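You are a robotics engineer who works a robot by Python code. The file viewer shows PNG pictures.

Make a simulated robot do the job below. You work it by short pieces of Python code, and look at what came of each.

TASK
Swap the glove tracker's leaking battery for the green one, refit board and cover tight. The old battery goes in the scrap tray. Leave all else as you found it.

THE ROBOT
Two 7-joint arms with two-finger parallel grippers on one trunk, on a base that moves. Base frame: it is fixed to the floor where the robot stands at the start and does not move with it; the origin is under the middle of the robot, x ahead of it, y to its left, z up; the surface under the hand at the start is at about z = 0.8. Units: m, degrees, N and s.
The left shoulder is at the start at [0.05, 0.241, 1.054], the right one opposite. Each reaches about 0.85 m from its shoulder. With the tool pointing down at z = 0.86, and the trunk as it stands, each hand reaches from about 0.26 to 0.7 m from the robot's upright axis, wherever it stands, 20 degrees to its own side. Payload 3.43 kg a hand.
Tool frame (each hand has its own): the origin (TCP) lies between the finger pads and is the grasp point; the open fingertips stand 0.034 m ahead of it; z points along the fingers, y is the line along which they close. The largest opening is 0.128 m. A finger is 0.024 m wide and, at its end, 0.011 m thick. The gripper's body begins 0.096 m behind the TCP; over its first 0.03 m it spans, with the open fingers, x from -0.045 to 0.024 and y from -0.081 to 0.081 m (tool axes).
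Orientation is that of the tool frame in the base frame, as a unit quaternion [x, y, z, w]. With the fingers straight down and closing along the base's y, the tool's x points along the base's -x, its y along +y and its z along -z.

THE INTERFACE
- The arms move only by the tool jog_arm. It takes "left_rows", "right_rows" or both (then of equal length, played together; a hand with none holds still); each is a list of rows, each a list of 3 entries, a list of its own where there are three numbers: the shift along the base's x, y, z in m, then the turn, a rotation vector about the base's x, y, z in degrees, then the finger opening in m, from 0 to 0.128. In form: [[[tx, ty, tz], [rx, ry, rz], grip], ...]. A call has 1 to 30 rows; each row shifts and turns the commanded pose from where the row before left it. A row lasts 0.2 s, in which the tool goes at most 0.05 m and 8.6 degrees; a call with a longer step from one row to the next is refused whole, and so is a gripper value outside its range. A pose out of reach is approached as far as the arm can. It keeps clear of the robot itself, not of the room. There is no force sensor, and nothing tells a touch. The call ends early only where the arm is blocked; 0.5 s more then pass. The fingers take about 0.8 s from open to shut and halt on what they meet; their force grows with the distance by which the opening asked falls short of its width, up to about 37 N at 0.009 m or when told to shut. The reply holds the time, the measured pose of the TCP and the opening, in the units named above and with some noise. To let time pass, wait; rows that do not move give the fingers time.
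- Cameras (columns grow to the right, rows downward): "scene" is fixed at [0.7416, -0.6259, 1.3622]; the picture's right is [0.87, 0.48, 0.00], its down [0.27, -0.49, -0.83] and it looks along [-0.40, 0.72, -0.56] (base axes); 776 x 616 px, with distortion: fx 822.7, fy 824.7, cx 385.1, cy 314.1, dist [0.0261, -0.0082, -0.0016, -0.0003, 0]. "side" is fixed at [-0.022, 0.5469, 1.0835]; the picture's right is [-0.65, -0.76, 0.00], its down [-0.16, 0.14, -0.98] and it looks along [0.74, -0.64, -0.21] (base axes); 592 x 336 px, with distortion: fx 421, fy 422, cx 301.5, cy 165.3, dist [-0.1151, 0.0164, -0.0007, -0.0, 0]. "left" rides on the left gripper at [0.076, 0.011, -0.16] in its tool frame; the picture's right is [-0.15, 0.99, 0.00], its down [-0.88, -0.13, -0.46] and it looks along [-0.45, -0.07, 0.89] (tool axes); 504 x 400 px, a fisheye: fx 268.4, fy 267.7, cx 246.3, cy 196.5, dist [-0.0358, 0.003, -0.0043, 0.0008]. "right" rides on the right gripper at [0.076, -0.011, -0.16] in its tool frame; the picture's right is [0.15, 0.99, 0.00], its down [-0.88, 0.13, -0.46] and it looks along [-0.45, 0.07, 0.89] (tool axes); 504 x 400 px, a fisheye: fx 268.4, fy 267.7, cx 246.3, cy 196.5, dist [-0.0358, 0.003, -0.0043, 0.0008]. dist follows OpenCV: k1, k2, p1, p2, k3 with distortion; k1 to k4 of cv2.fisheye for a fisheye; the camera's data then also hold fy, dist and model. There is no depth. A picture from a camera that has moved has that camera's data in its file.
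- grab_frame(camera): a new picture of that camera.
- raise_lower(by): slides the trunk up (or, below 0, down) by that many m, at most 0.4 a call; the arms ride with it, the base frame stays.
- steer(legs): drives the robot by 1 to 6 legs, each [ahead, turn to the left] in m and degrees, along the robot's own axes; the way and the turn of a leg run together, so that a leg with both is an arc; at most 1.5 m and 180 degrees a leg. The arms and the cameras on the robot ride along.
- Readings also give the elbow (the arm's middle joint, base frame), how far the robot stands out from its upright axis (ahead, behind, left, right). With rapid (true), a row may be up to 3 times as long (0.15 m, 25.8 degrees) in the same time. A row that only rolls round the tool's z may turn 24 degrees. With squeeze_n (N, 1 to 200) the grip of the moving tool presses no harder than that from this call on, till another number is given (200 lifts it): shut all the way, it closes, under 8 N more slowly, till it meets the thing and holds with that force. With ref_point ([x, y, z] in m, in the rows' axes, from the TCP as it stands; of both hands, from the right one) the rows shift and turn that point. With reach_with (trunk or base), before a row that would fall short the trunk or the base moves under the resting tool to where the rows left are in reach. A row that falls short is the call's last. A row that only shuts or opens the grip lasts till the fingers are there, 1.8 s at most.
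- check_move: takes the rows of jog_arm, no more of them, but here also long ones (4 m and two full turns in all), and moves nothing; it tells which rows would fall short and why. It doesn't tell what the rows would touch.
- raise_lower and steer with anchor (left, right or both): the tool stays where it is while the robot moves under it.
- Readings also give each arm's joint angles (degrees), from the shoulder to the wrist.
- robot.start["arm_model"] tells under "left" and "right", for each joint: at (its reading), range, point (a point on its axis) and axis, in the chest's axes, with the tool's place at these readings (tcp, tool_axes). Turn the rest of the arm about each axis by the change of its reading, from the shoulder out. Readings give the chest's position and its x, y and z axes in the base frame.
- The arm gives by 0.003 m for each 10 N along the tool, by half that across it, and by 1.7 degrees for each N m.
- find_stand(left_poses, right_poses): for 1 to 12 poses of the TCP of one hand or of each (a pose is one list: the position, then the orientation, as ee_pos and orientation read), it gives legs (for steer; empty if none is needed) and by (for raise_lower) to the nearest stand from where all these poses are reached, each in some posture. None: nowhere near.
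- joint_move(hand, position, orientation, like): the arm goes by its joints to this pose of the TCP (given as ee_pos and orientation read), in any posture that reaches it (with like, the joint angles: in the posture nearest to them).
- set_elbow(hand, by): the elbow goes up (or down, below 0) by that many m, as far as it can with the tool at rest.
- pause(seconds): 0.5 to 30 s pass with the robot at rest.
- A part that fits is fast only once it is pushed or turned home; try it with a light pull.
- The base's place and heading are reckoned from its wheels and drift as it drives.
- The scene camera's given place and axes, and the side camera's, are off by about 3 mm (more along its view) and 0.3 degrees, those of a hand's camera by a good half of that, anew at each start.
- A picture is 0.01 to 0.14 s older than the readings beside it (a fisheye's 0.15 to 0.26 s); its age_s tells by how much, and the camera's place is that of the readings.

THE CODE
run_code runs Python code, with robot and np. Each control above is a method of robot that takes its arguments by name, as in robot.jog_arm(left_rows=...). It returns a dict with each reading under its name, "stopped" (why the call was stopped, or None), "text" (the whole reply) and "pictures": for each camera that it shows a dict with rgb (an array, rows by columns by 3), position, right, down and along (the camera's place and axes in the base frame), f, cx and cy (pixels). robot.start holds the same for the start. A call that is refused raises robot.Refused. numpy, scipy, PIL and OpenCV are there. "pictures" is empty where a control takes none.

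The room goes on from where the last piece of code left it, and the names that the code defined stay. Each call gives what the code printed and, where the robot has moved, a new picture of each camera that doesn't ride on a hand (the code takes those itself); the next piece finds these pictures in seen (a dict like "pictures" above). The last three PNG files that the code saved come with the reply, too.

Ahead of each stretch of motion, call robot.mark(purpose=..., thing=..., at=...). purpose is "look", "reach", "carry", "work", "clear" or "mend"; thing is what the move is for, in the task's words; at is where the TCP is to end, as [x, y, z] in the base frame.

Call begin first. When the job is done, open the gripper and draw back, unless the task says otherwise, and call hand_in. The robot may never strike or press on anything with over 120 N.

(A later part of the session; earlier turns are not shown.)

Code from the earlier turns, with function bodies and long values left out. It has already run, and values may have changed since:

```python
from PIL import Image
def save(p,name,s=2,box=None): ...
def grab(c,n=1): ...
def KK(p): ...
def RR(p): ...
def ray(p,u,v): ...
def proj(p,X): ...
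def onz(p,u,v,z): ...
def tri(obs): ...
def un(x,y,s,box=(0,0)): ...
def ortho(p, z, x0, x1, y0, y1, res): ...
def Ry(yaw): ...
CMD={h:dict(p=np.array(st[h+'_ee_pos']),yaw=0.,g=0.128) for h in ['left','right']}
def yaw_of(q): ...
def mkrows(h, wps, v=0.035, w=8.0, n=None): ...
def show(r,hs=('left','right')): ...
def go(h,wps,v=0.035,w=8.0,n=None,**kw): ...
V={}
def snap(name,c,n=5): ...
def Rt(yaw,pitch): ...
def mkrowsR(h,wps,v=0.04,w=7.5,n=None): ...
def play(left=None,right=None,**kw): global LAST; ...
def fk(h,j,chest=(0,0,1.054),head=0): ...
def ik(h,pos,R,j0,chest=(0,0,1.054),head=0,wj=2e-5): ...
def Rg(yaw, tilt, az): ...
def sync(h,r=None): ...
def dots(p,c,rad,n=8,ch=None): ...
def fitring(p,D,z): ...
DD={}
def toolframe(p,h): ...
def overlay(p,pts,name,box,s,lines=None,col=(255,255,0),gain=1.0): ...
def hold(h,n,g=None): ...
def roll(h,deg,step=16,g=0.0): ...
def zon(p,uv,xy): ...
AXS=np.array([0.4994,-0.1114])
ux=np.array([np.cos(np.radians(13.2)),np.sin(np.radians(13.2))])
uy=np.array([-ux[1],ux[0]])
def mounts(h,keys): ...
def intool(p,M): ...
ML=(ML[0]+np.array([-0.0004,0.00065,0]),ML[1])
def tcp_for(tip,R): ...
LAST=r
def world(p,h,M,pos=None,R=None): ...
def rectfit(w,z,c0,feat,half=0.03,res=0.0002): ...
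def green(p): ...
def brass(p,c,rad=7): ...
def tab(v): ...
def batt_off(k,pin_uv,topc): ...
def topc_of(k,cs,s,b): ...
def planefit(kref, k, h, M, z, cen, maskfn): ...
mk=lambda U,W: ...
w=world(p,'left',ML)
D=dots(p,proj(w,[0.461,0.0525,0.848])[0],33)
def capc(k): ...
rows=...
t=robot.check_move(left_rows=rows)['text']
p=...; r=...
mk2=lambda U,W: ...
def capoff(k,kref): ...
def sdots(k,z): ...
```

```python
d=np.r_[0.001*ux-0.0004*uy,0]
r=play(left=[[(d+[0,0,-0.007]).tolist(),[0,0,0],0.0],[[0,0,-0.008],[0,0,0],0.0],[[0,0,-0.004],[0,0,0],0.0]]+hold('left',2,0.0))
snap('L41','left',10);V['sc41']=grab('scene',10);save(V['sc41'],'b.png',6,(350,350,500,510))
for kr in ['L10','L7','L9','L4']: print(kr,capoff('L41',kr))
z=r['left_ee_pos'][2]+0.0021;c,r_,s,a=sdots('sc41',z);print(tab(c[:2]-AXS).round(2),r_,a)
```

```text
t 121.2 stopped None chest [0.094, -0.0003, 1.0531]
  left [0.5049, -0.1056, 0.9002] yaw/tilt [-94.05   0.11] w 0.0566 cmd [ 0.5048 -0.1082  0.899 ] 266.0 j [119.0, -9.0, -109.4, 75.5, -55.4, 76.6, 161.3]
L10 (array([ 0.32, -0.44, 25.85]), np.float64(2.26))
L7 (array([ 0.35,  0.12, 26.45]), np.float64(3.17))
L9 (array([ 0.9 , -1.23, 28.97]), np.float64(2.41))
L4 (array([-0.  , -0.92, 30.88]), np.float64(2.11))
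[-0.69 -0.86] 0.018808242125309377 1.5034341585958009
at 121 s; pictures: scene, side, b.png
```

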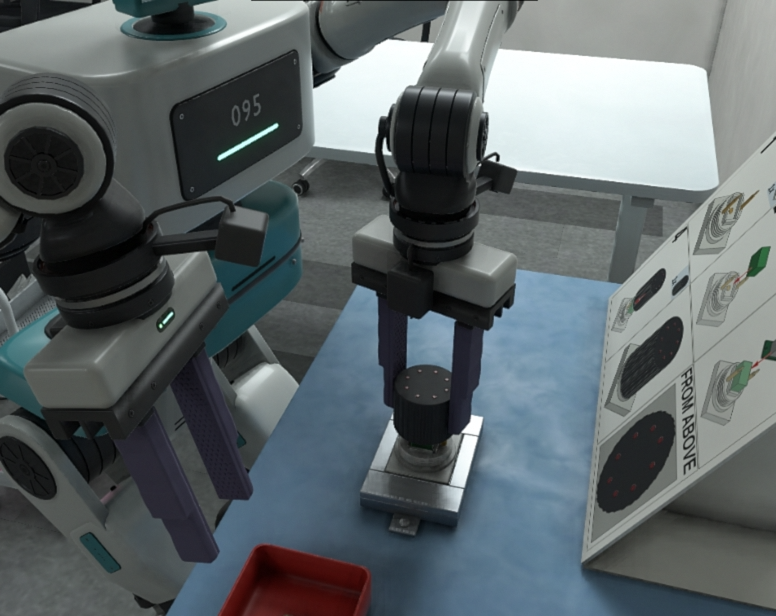

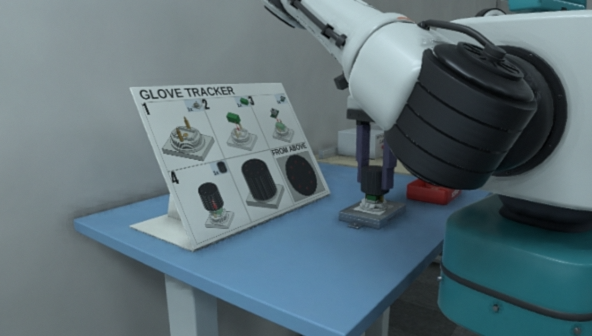

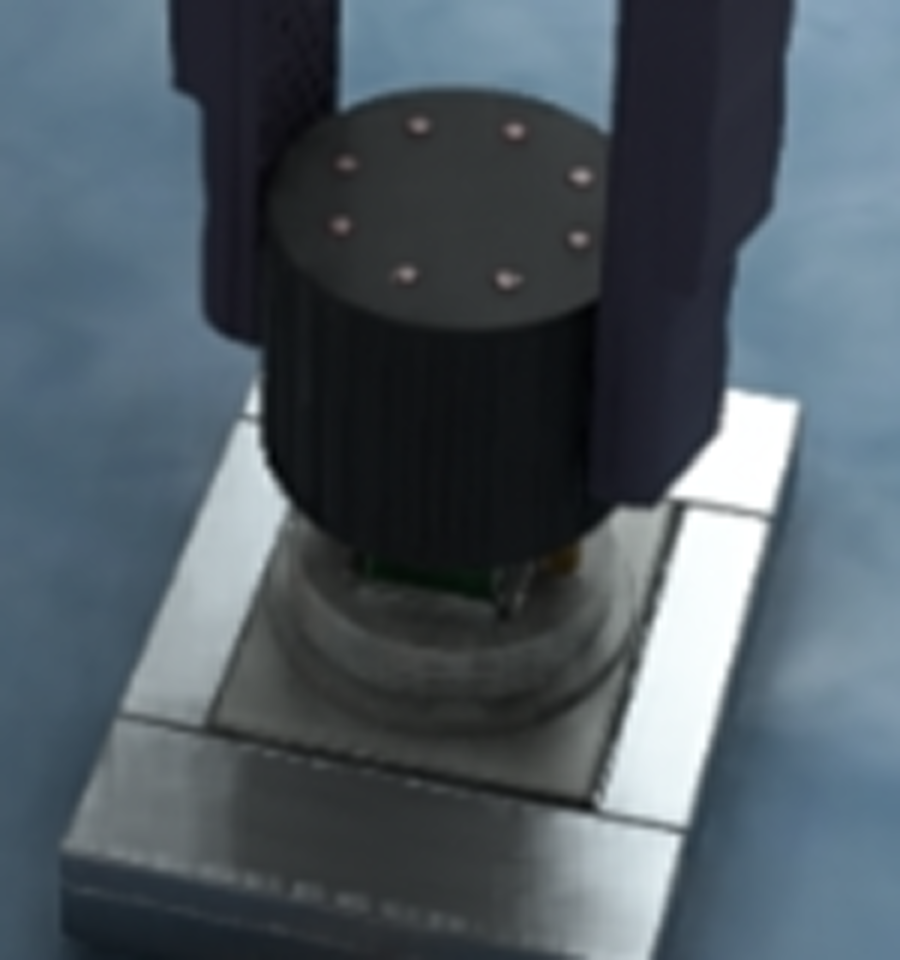

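```python
d=np.r_[-0.0001*ux+0.0003*uy,0]
r=play(left=[[(d+[0,0,-0.003]).tolist(),[0,0,0],0.0]]+[[[0,0,-a],[0,0,0],0.0] for a in (0.003,0.004,0.005,0.004,0.003,0.002,0.0015)]+hold('left',2,0.0))
snap('L42','left',10);V['sc42']=grab('scene',10)
for kr in ['L10','L4']: print(kr,capoff('L42',kr))
print(capc('L42'))
def srise(k):
    D=dots(V[k],proj(V[k],[*AXS,0.875])[0],26,ch=0.7);d=D.mean(0)-DD['scene0'].mean(0);return d.round(2),round(-d[1]/0.8425,1),np.round(fitring(V[k],D,0.873)[2:],4)
print(srise('sc42'))
Image.fromarray(np.hstack([overlay(V[k],None,None,(378,380,470,492),8,gain=1.5) for k in ['sc15','sc42']])).save('b.png')
```

```text
t 123.3 stopped None chest [0.094, -0.0003, 1.0531]
  left [0.5048, -0.1067, 0.8757] yaw/tilt [-93.97   0.23] w 0.0566 cmd [ 0.5046 -0.1079  0.8735] 266.0 j [116.9, -9.6, -111.2, 76.4, -56.9, 74.0, 162.0]
L10 (array([0.33, 0.17, 2.49]), np.float64(1.67))
L4 (array([ 0.07, -0.43,  7.35]), np.float64(1.67))
(array([-0.0925,  0.0198, -2.1155]), np.float64(39.17865351504258))
(array([-0.28, -5.18]), np.float64(6.1), array([0.0001, 1.595 ]))
at 123 s; pictures: scene, side, b.png
```

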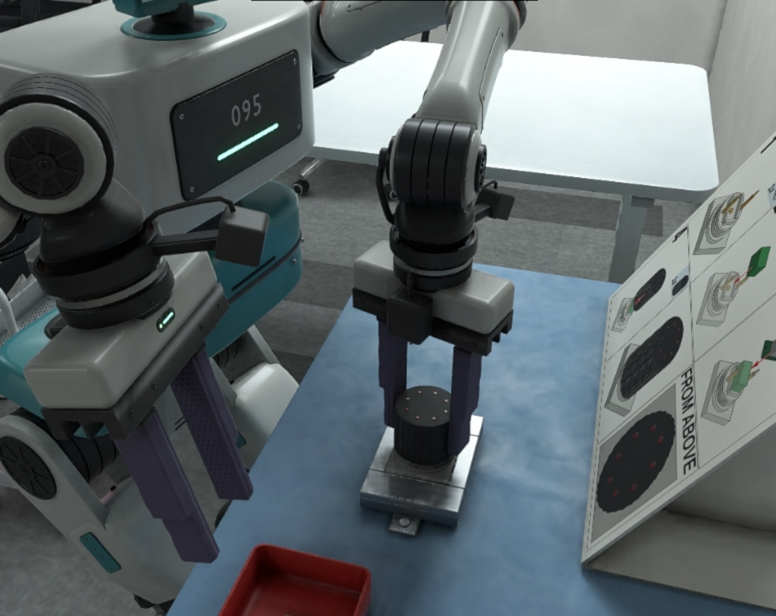

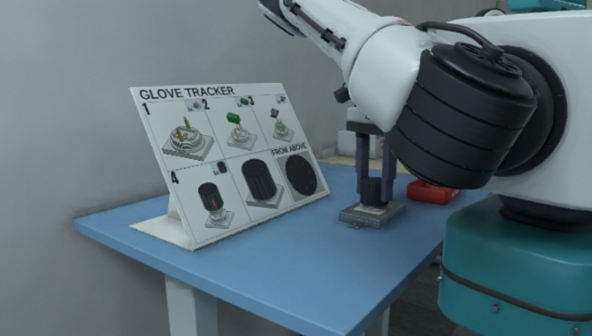

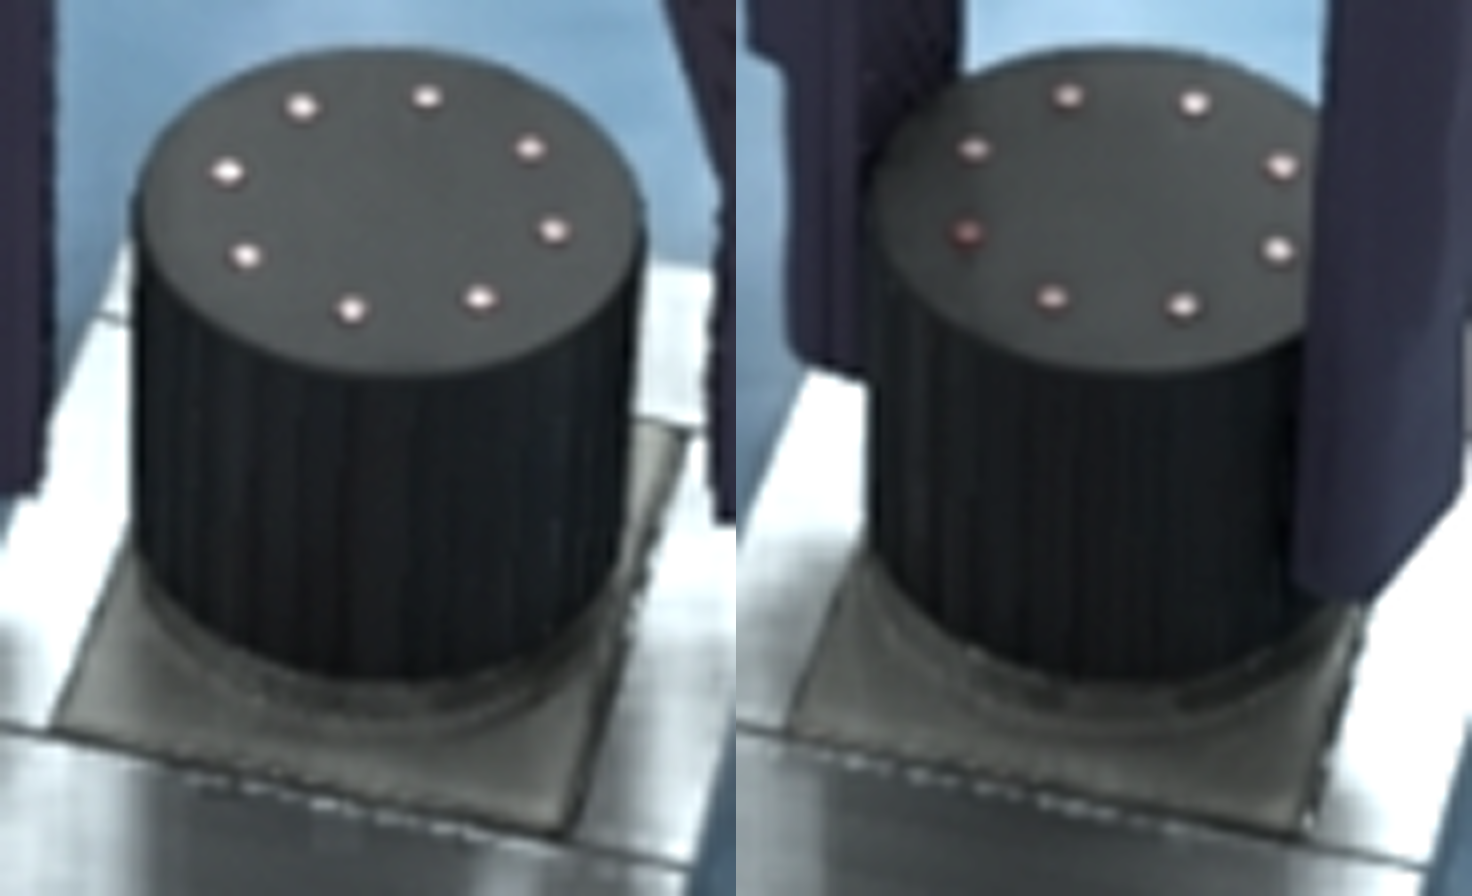

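```python
def stroke(deg,dz,step=20):
    a=roll('left',-(deg-16)/2,step)
    return [[[0,0,dz/2],[0,0,-8],0.0]]+a+[[[0,0,dz/2],[0,0,-8],0.0]]+a
def stroke(deg,dz,step=20):
    n=int(np.ceil(((deg-16)/2)/step));a=[[[0,0,0],[0,0,-(deg-16)/2/n],0.0]]*n
    return [[[0,0,dz/2],[0,0,-8],0.0]]+a+[[[0,0,dz/2],[0,0,-8],0.0]]+a
robot.mark(purpose='work',thing='cover',at=[0.5042,-0.108,0.871])
rows=stroke(330,-0.002);rows[0][0][0]=-0.0004
r=play(left=rows+hold('left',1,0.0))
snap('L43','left',6);V['sc43']=grab('scene',8);print(capc('L43'),srise('sc43'))
Image.fromarray(np.hstack([overlay(V[k],None,None,(378,380,470,492),8,gain=1.5) for k in ['sc12','sc43']])).save('b.png')
```

```text
t 127.4 stopped None chest [0.0947, -0.0004, 1.0565]
  left [0.5053, -0.1053, 0.8745] yaw/tilt [-63.76   0.26] w 0.0566 cmd [ 0.5042 -0.1079  0.8715] -64.0 j [97.2, -6.3, -88.6, 76.6, -83.3, 92.5, -160.5]
(array([-0.1756,  0.0616, -1.8433]), np.float64(39.34580678019328)) (array([-0.36, -3.96]), np.float64(4.7), array([ 0.    , 32.3039]))
at 127 s; pictures: scene, side, b.png
```

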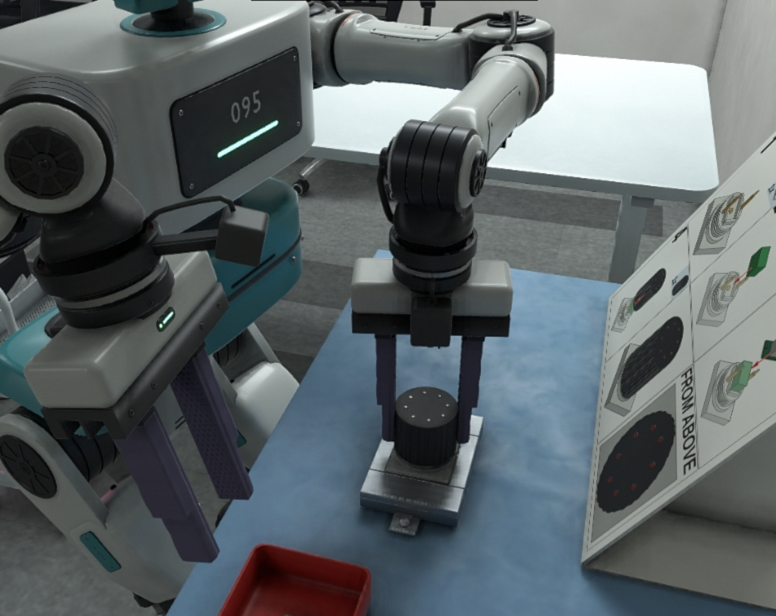

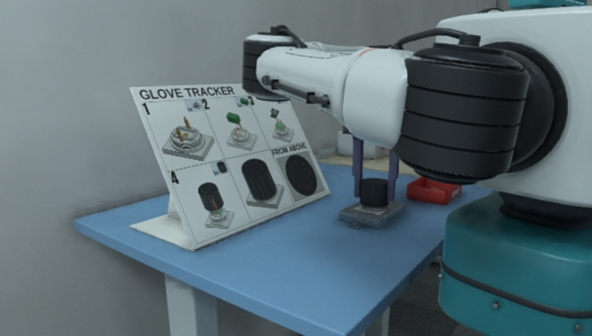

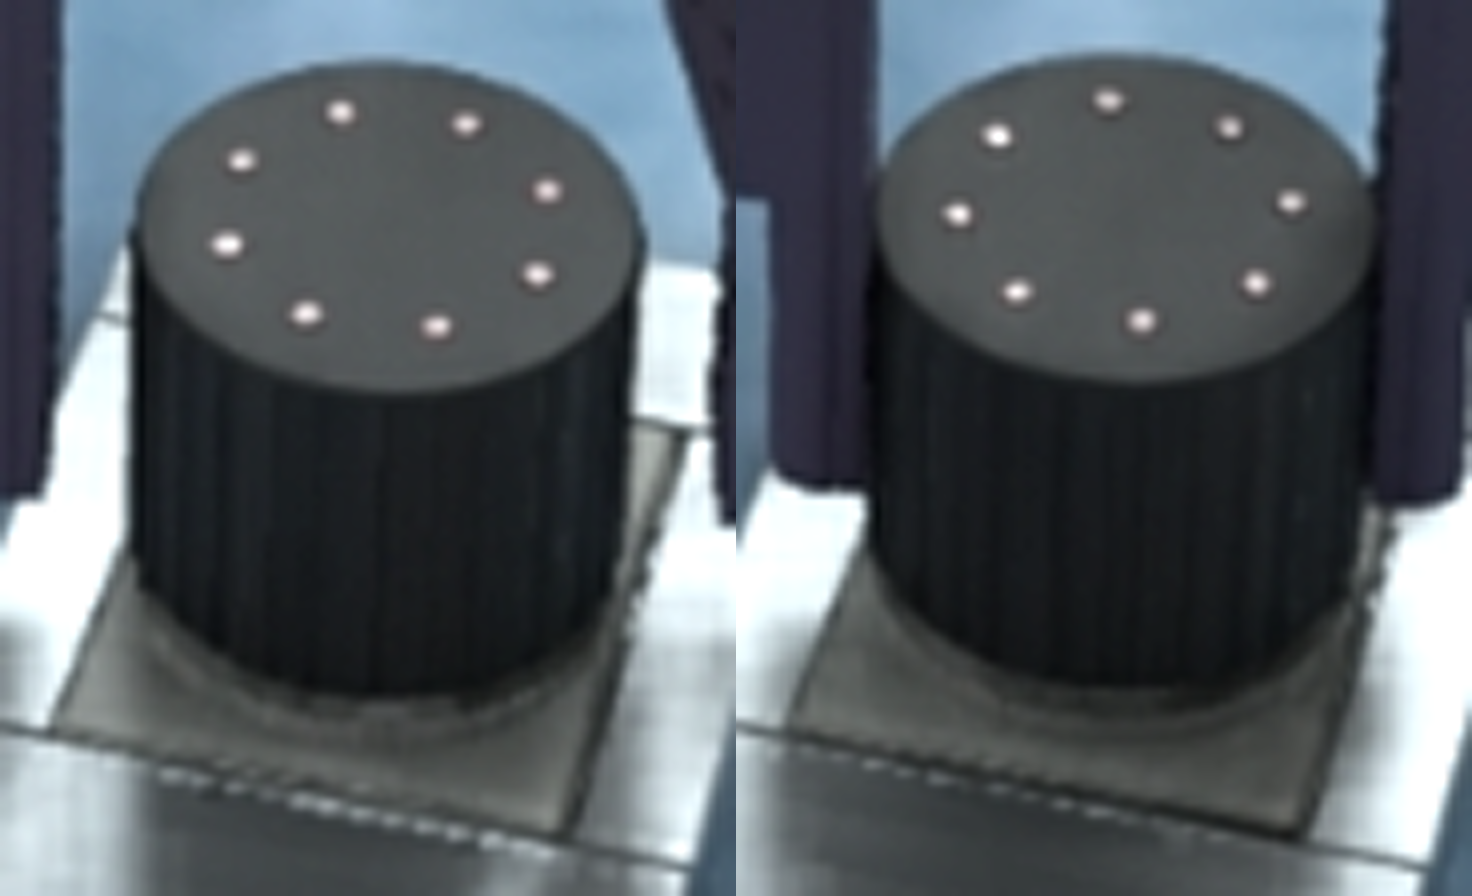

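```python
def regrip(deg):
    r=play(left=[[[0,0,0.0015],[0,0,0],0.0]]+hold('left',1,0.076)+roll('left',deg,23,0.076))
    V['scfree']=grab('scene',6);print('free',srise('scfree'))
    return play(left=hold('left',1,0.0))
def stroke(deg,dz,step=20):
    n=int(np.ceil(((deg-16)/2)/step));a=[[[0,0,0],[0,0,-(deg-16)/2/n],0.0]]*n
    return [[[0,0,dz*0.7],[0,0,-8],0.0]]+a+[[[0,0,dz*0.3],[0,0,-8],0.0]]+a
regrip(330);snap('L44a','left',4);print(capc('L44a'))
r=play(left=stroke(330,-0.0035)+hold('left',1,0.0))
snap('L44','left',6);V['sc44']=grab('scene',8);print(capc('L44'),srise('sc44'))
Image.fromarray(np.hstack([overlay(V[k],None,None,(378,380,470,492),8,gain=1.5) for k in ['scene0','sc44']])).save('b.png')
```

```text
t 131.6 stopped None chest [0.095, 0.0005, 1.0533]
  left [0.5051, -0.1053, 0.8744] yaw/tilt [-93.65   0.16] w 0.0757 cmd [ 0.5042 -0.1079  0.873 ] 266.0 j [116.2, -9.3, -110.7, 76.7, -57.9, 74.2, 163.0]
free (array([-0.19, -3.95]), np.float64(4.7), array([ 0.0001, 32.0049]))
t 132.9 stopped None chest [0.095, 0.0005, 1.0533]
  left [0.5055, -0.1054, 0.8747] yaw/tilt [-93.81   0.16] w 0.0565 cmd [ 0.5042 -0.1079  0.873 ] 266.0 j [116.2, -9.3, -110.7, 76.7, -58.0, 74.2, 162.8]
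(array([-0.1655, -0.1628, -1.5846]), np.float64(9.471168468450212))
t 137.0 stopped None chest [0.0949, 0.0006, 1.0533]
  left [0.5058, -0.1062, 0.8728] yaw/tilt [-63.91   0.11] w 0.0565 cmd [ 0.5042 -0.1079  0.8695] -64.0 j [96.8, -6.3, -88.0, 76.3, -83.6, 92.9, -160.9]
(array([-0.1667, -0.1324, -1.6364]), np.float64(9.315035529144158)) (array([-0.48, -2.38]), np.float64(2.8), array([ 0.0001, 17.1009]))
at 137 s; pictures: scene, side, b.png
```

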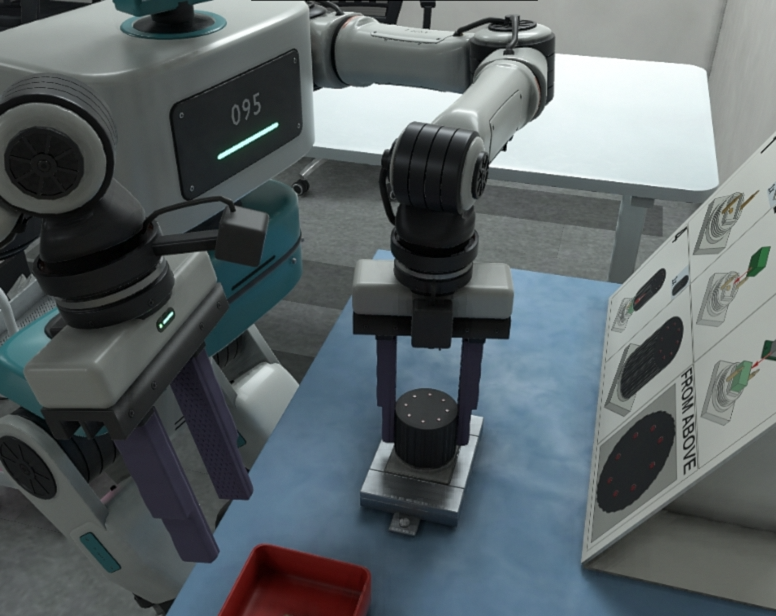

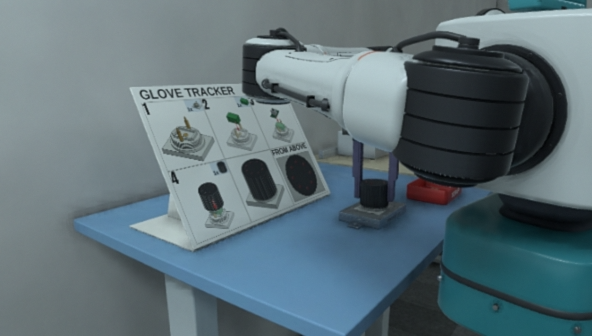

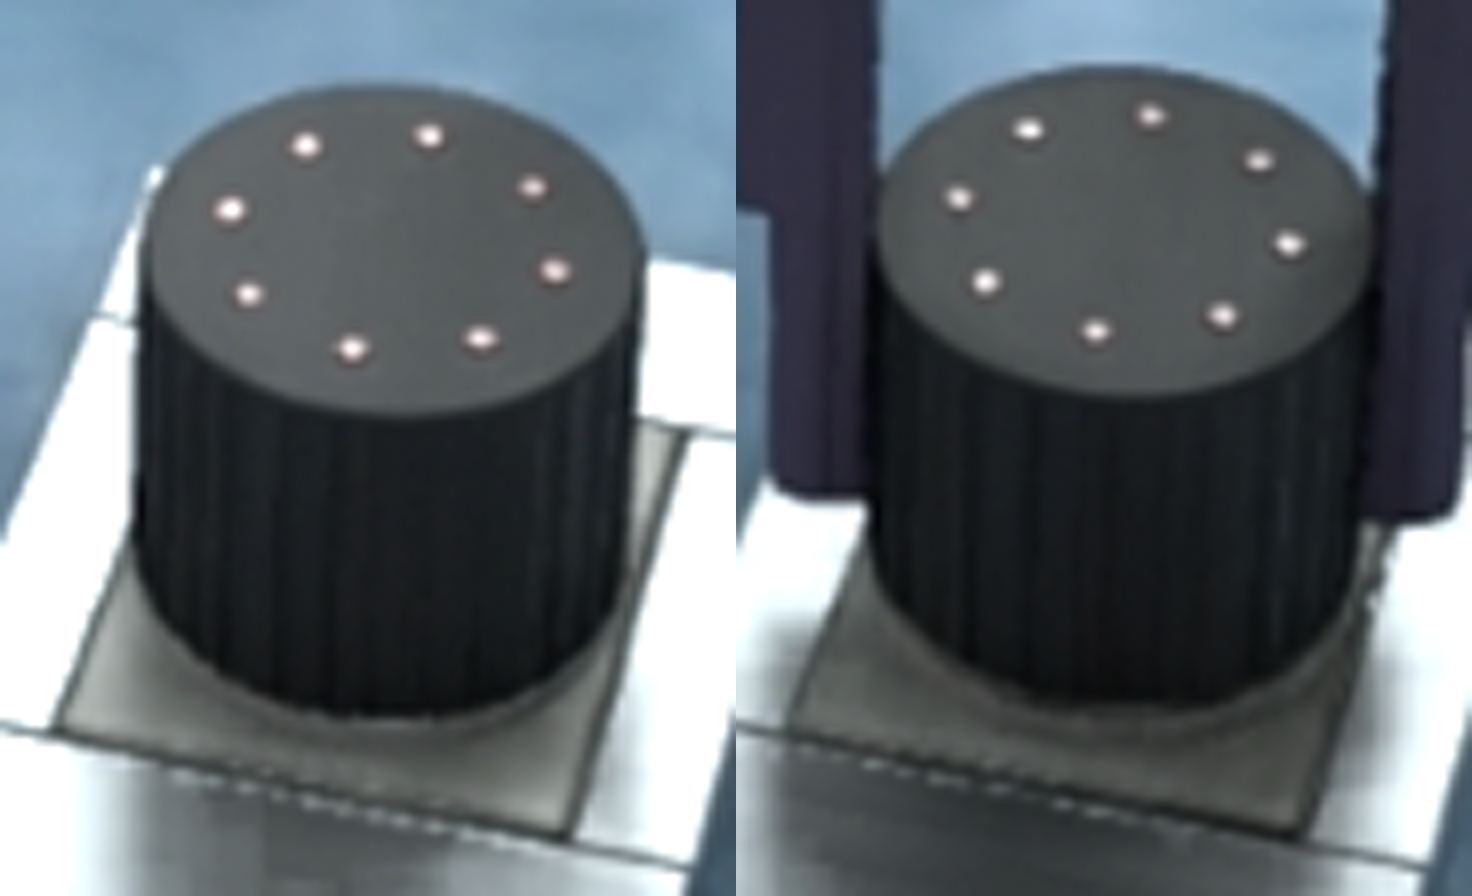

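```python
regrip(330);snap('L45a','left',4);print(capc('L45a'))
r=play(left=stroke(330,-0.0033)+hold('left',1,0.0))
snap('L45','left',6);V['sc45']=grab('scene',8);print(capc('L45'),srise('sc45'))
Image.fromarray(np.hstack([overlay(V[k],None,None,(378,380,470,492),8,gain=1.5) for k in ['scene0','sc45']])).save('b.png')
```

```text
t 141.2 stopped None chest [0.095, 0.0005, 1.0528]
  left [0.5025, -0.1066, 0.8728] yaw/tilt [-93.65   0.23] w 0.0754 cmd [ 0.5042 -0.1079  0.871 ] 266.0 j [115.5, -9.1, -110.1, 76.7, -58.7, 74.6, 163.4]
free (array([-0.29, -2.41]), np.float64(2.9), array([ 0.0001, 16.4822]))
t 142.3 stopped None chest [0.0951, 0.0006, 1.0528]
  left [0.504, -0.1057, 0.8722] yaw/tilt [-93.65   0.34] w 0.0568 cmd [ 0.5042 -0.1079  0.871 ] 266.0 j [115.6, -9.2, -110.2, 76.8, -59.0, 74.6, 163.6]
(array([-0.3373, -0.0668, -2.1744]), np.float64(24.867527007673004))
t 146.4 stopped None chest [0.0942, 0.0003, 1.0528]
  left [0.5047, -0.1058, 0.8703] yaw/tilt [-63.6    0.11] w 0.0568 cmd [ 0.5042 -0.1079  0.8677] -64.0 j [97.0, -6.1, -88.3, 76.6, -83.3, 92.6, -160.7]
(array([-0.2278, -0.0018, -2.2476]), np.float64(24.858488083174066)) (array([-0.47, -0.9 ]), np.float64(1.1), array([0.0001, 1.8306]))
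at 146 s; pictures: scene, side, b.png
```

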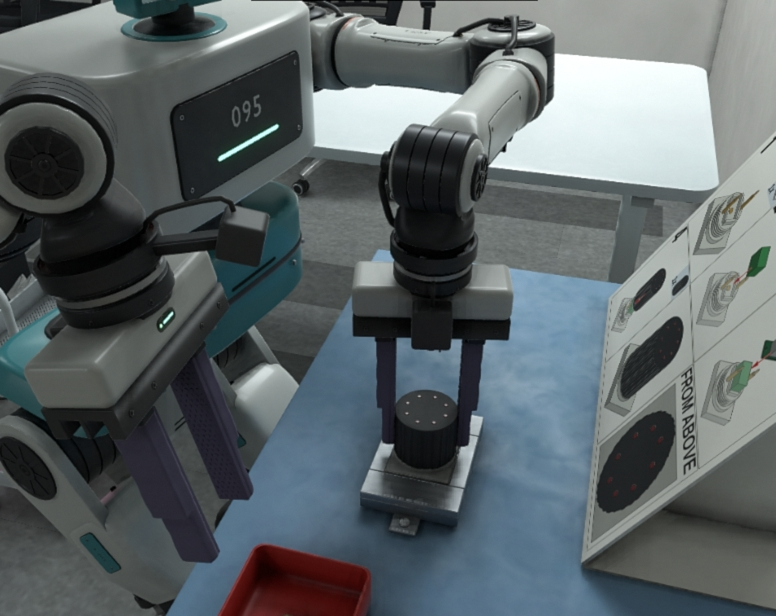

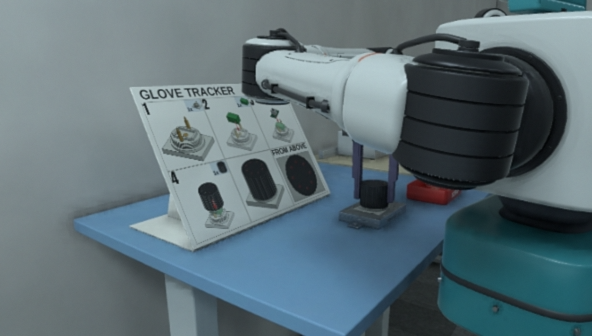

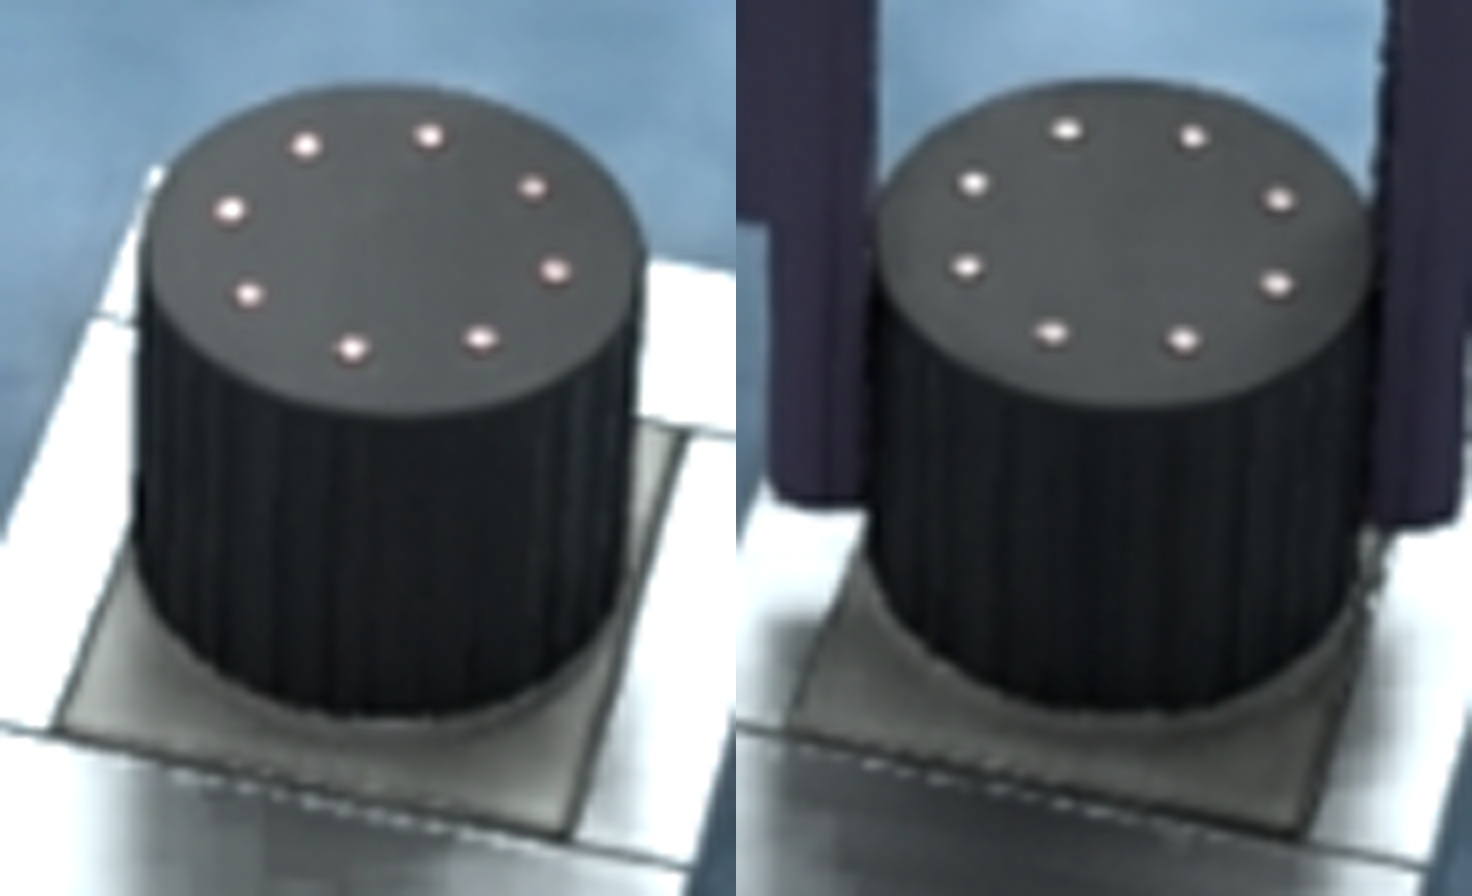

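```python
regrip(240);snap('L46a','left',4);ph0=capc('L46a')[1];print(ph0)
def status():
    snap('Lx','left',4);V['scx']=grab('scene',4)
    lag=(yaw_of(LAST['left_orientation'])[0]-CMD['left']['yaw']+180)%360-180;slip=(capc('Lx')[1]-ph0+22.5)%45-22.5
    print('  lag',round(lag,2),'slip',round(slip,2),srise('scx'));return lag,slip
r=play(left=[[[0,0,-0.0022],[0,0,-8],0.0]]+[[[0,0,0],[0,0,-a],0.0] for a in (16,16,16,12,8)]+hold('left',1,0.0))
lag,slip=status();tot=76
while abs(lag)<1.5 and abs(slip)<2 and tot<230 and not r['stopped']:
    r=play(left=[[[0,0,-0.0001],[0,0,-8],0.0]]*3+hold('left',1,0.0));tot+=24
    lag,slip=status()
print(tot)
Image.fromarray(np.hstack([overlay(V[k],None,None,(378,380,470,492),8,gain=1.5) for k in ['scene0','scx']])).save('b.png');save(V['Lx'],'l.png',2)
```

```text
t 149.9 stopped None chest [0.0944, 0.0009, 1.0558]
  left [0.5047, -0.1057, 0.8701] yaw/tilt [176.45   0.11] w 0.0759 cmd [ 0.5042 -0.1079  0.8692] 176.0 j [107.4, -7.0, -101.3, 76.8, -69.9, 81.5, 77.0]
free (array([ 1.56, -1.93]), np.float64(2.3), array([ 0.0023, 38.0904]))
t 151.2 stopped None chest [0.0945, 0.0007, 1.0558]
  left [0.5049, -0.1067, 0.8699] yaw/tilt [176.33   0.23] w 0.0565 cmd [ 0.5042 -0.1079  0.8692] 176.0 j [107.4, -6.7, -101.2, 77.2, -70.0, 81.1, 77.1]
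40.172843278606024
t 152.8 stopped None chest [0.0943, 0.0009, 1.0559]
  left [0.5048, -0.1071, 0.87] yaw/tilt [100.96   0.26] w 0.0565 cmd [ 0.5042 -0.1079  0.867 ] 100.0 j [102.8, -6.5, -95.9, 76.7, -76.2, 86.1, 3.1]
  lag 0.96 slip -0.46 (array([-0.37, -0.52]), np.float64(0.6), array([ 0.0001, 16.4857]))
t 153.7 stopped None chest [0.0943, 0.0011, 1.0559]
  left [0.5049, -0.1039, 0.8696] yaw/tilt [79.13  0.36] w 0.0564 cmd [ 0.5042 -0.1079  0.8667] 76.0 j [101.5, -5.8, -94.4, 77.1, -77.7, 86.9, -18.6]
  lag 3.13 slip -2.98 (array([-0.07, -0.04]), np.float64(0.0), array([ 0.0001, 44.4585]))
100
at 154 s; pictures: scene, side, b.png, l.png
```

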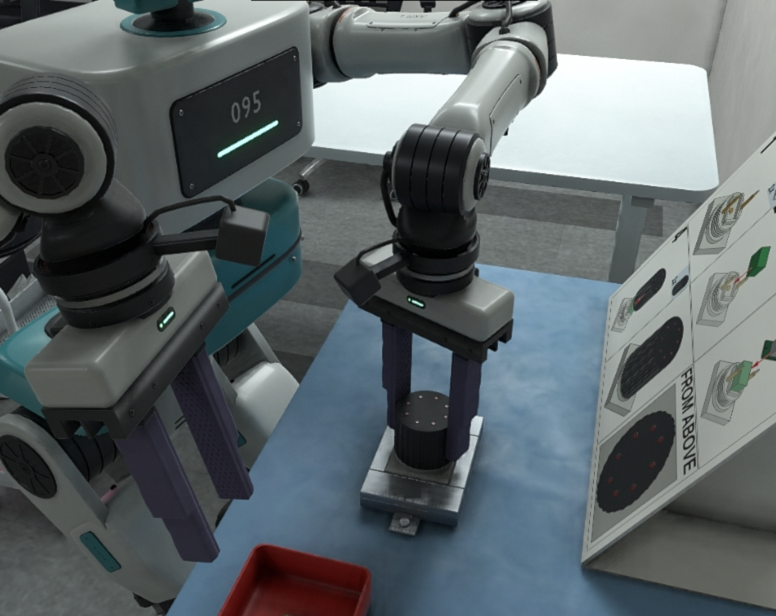

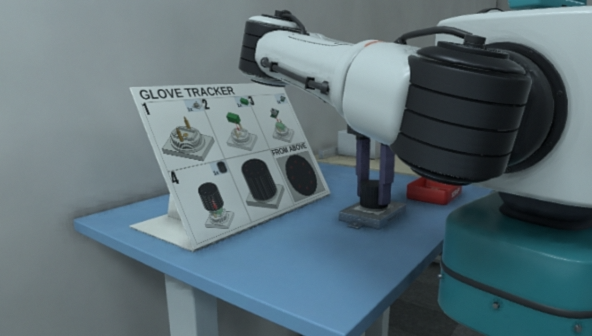

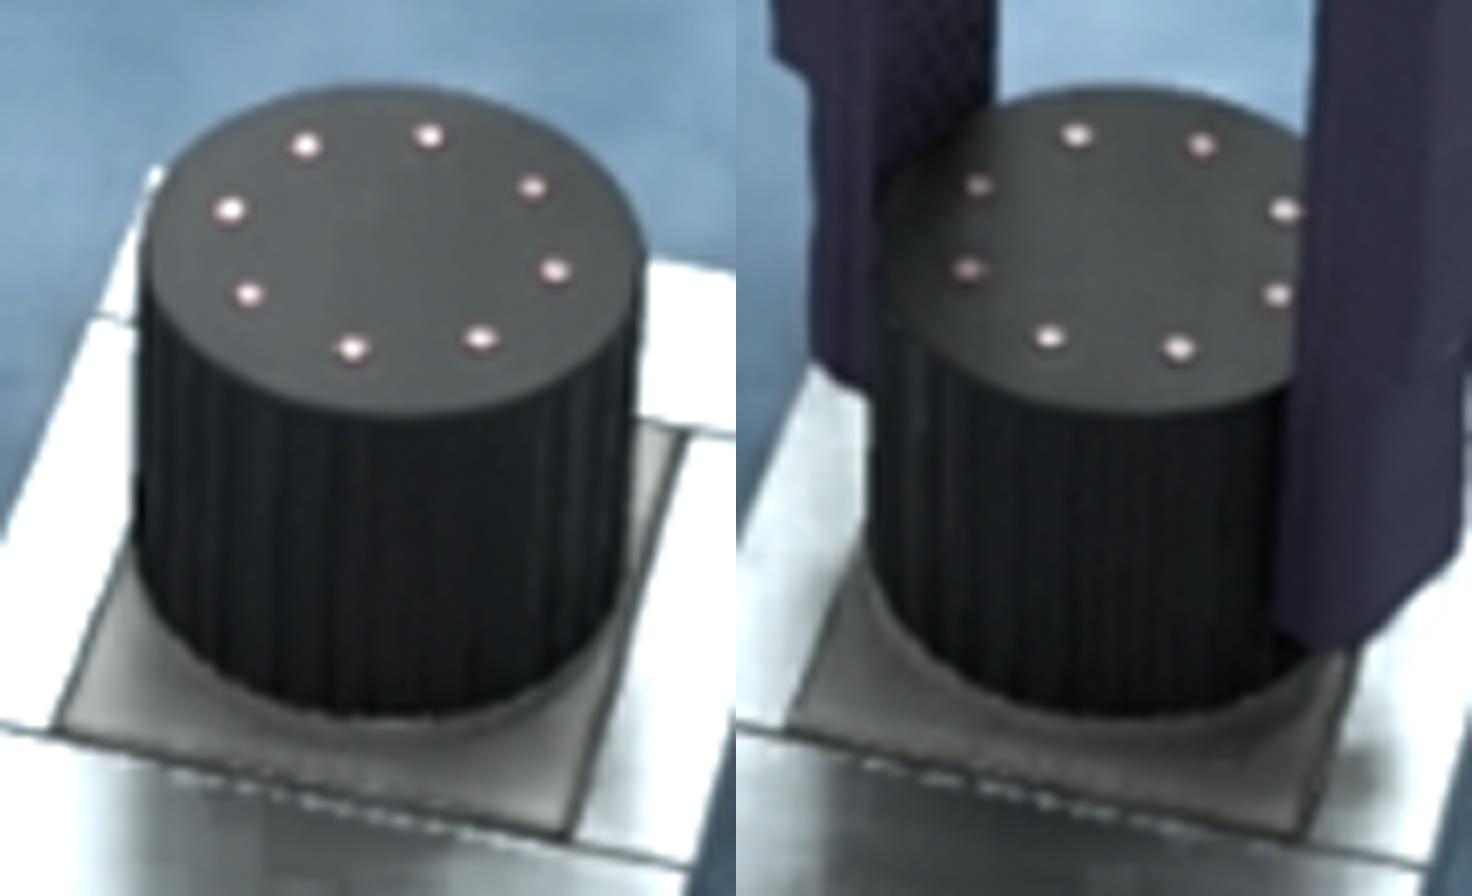

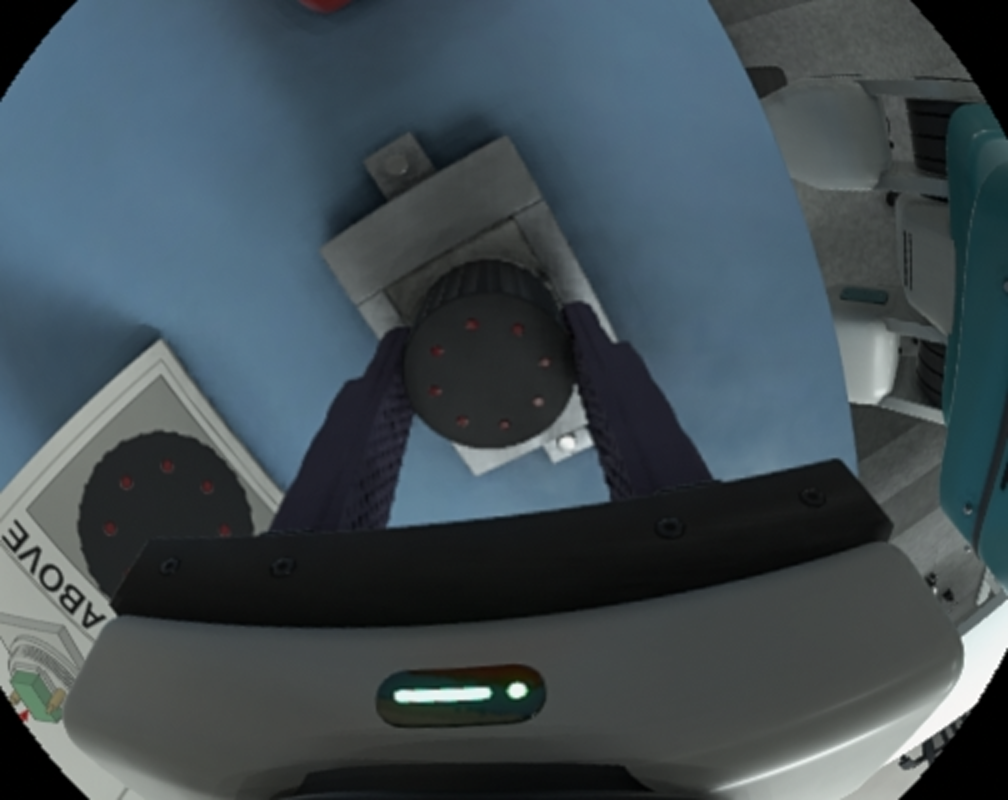

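```python
r=play(left=[[[0,0,0],[0,0,-4],0.0]]*2+hold('left',2,0.0))
lag,slip=status()
```

```text
t 154.5 stopped None chest [0.0943, 0.0009, 1.0559]
  left [0.5052, -0.105, 0.8687] yaw/tilt [71.19  0.51] w 0.0566 cmd [ 0.5042 -0.1079  0.8667] 68.0 j [101.1, -5.8, -94.0, 77.0, -78.1, 87.2, -26.7]
  lag 3.19 slip -13.58 (array([-3.08, -5.43]), np.float64(6.4), array([ 0.0056, 23.1542]))
at 155 s; pictures: scene, side
```

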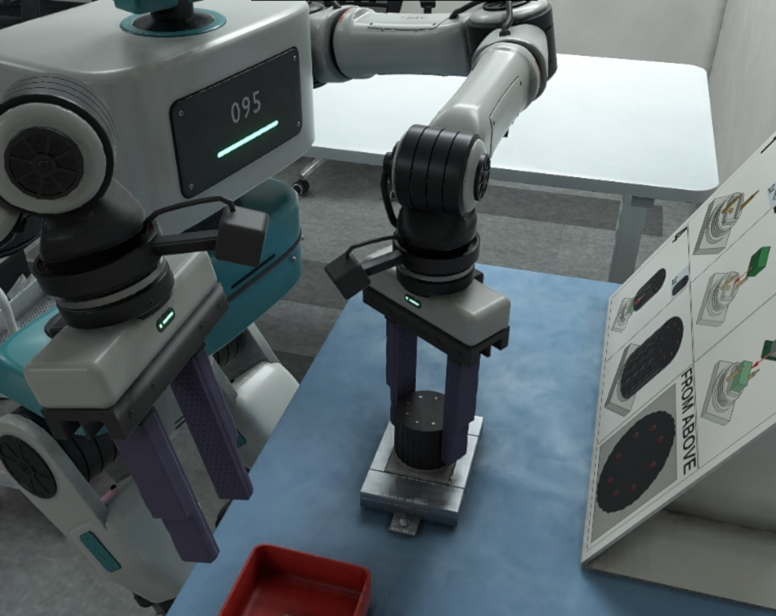

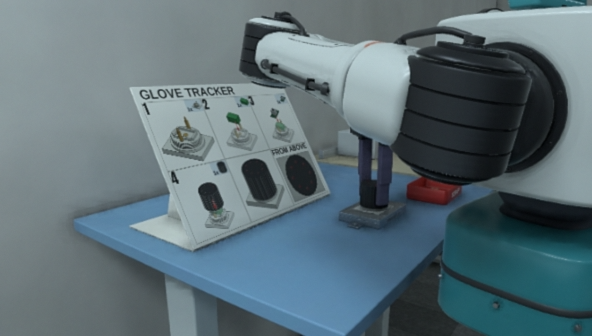

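```python
robot.mark(purpose='clear',thing='cover',at=[0.46,0.05,0.98])
r=play(left=hold('left',1,0.085))
c=CMD['left']['p'];y=CMD['left']['yaw']
rows=mkrows('left',[(c+[0,0,0.055],y,0.085),([0.49,-0.06,0.96],y-8,0.085),([0.46,0.05,0.98],y-25,0.085)],v=0.035)
r=play(left=rows+hold('left',1))
V['scF']=grab('scene',12);print(srise('scF'))
Image.fromarray(np.hstack([overlay(V[k],None,None,(355,380,490,540),5,gain=1.2) for k in ['scene0','scF']])).save('b.png')
save(snap('RF','right',6),'r.png',2.5)
d=np.abs(V['scF']['rgb'].astype(float)-V['scene0']['rgb']).mean(2);Image.fromarray(np.uint8(np.clip(d*5,0,255))).save('d.png')
```

```text
t 155.4 stopped None chest [0.0944, 0.0009, 1.0558]
  left [0.503, -0.1063, 0.8689] yaw/tilt [68.4   0.32] w 0.0848 cmd [ 0.5042 -0.1079  0.8667] 68.0 j [100.8, -5.9, -94.0, 77.3, -78.4, 87.2, -29.0]
t 157.4 stopped None chest [0.0935, 0.0013, 1.053]
  left [0.4599, 0.0504, 0.9817] yaw/tilt [43.33  0.36] w 0.0848 cmd [0.46 0.05 0.98] 43.0 j [109.6, 22.8, -81.3, 105.1, -68.0, 100.2, -50.7]
(array([ 0.01, -0.04]), np.float64(0.0), array([ 0.0001, 44.9363]))
at 157 s; pictures: scene, side, b.png, r.png, d.png
```

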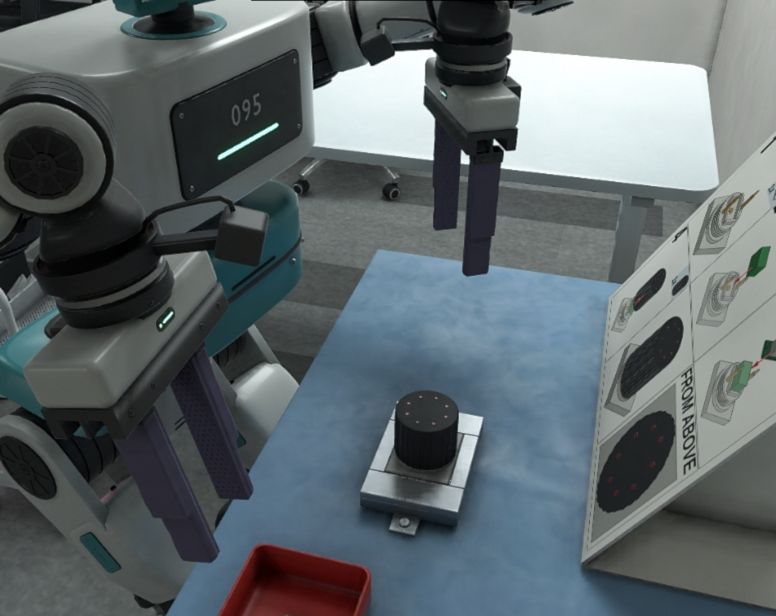

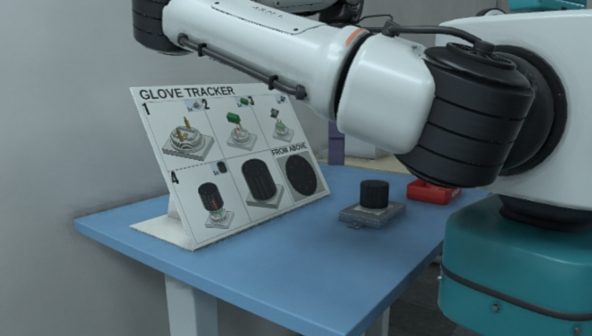

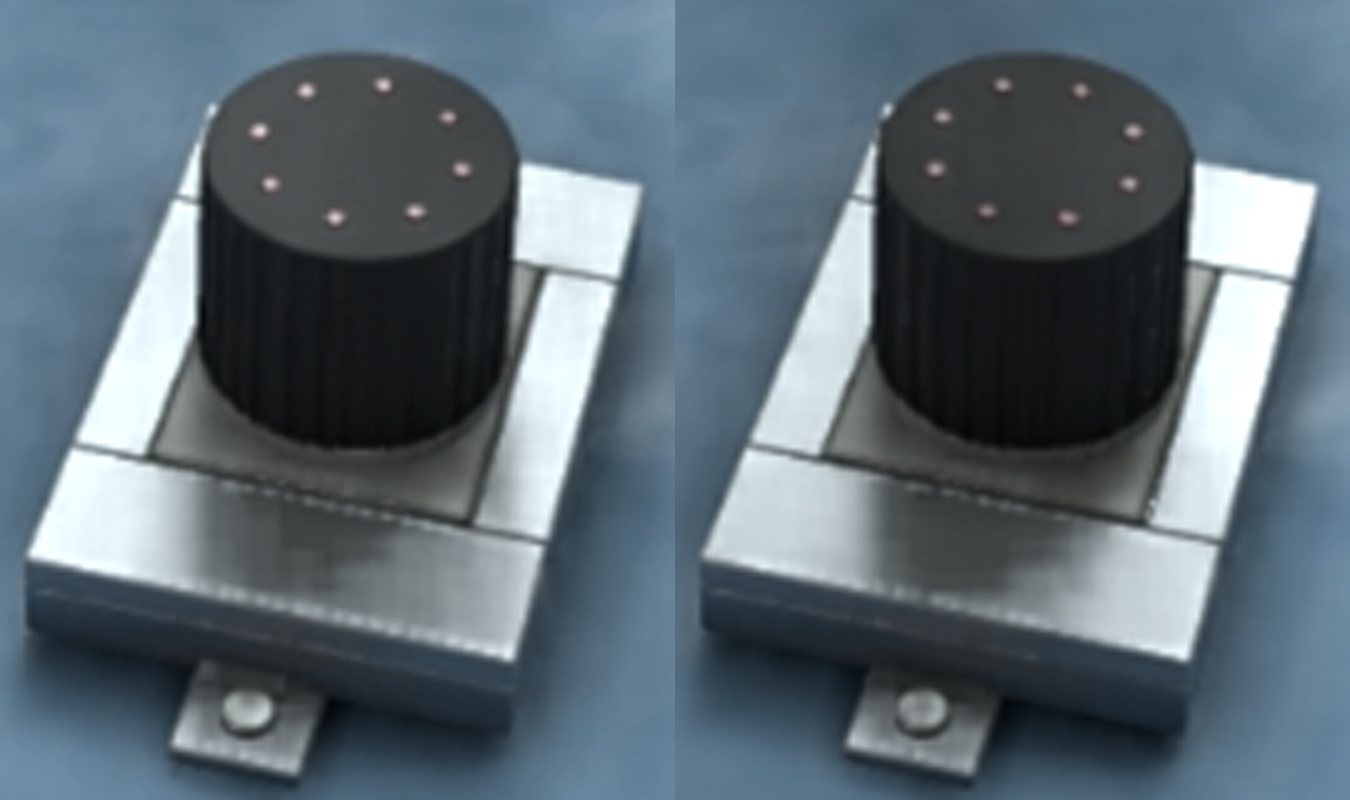

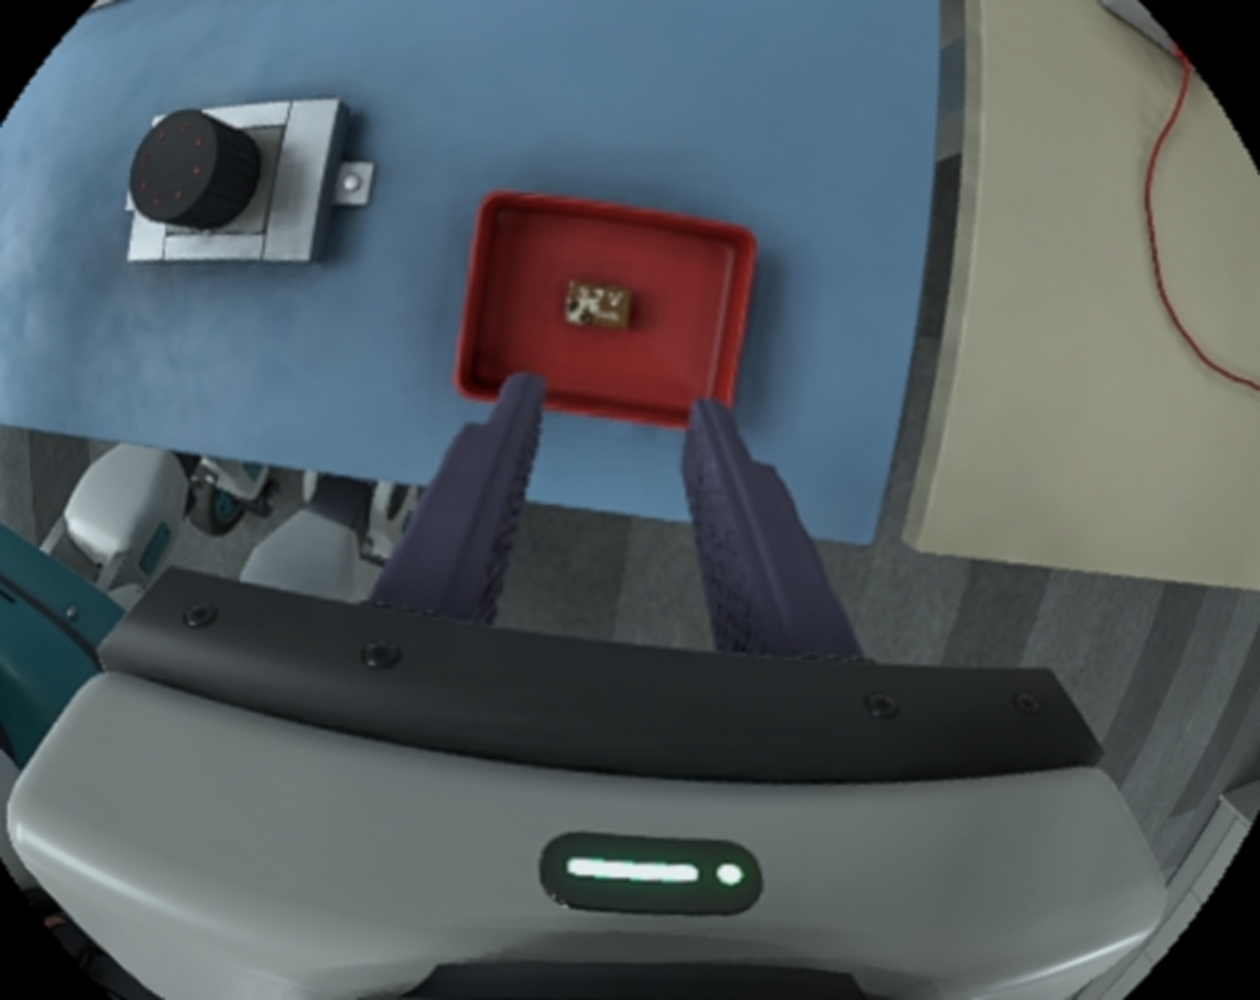

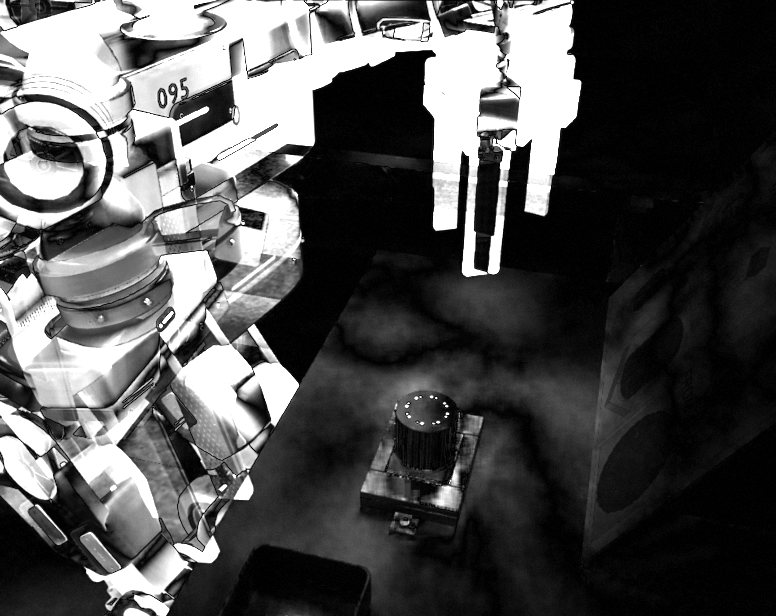

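Request:
hand_in()

```text
Handed in.
```

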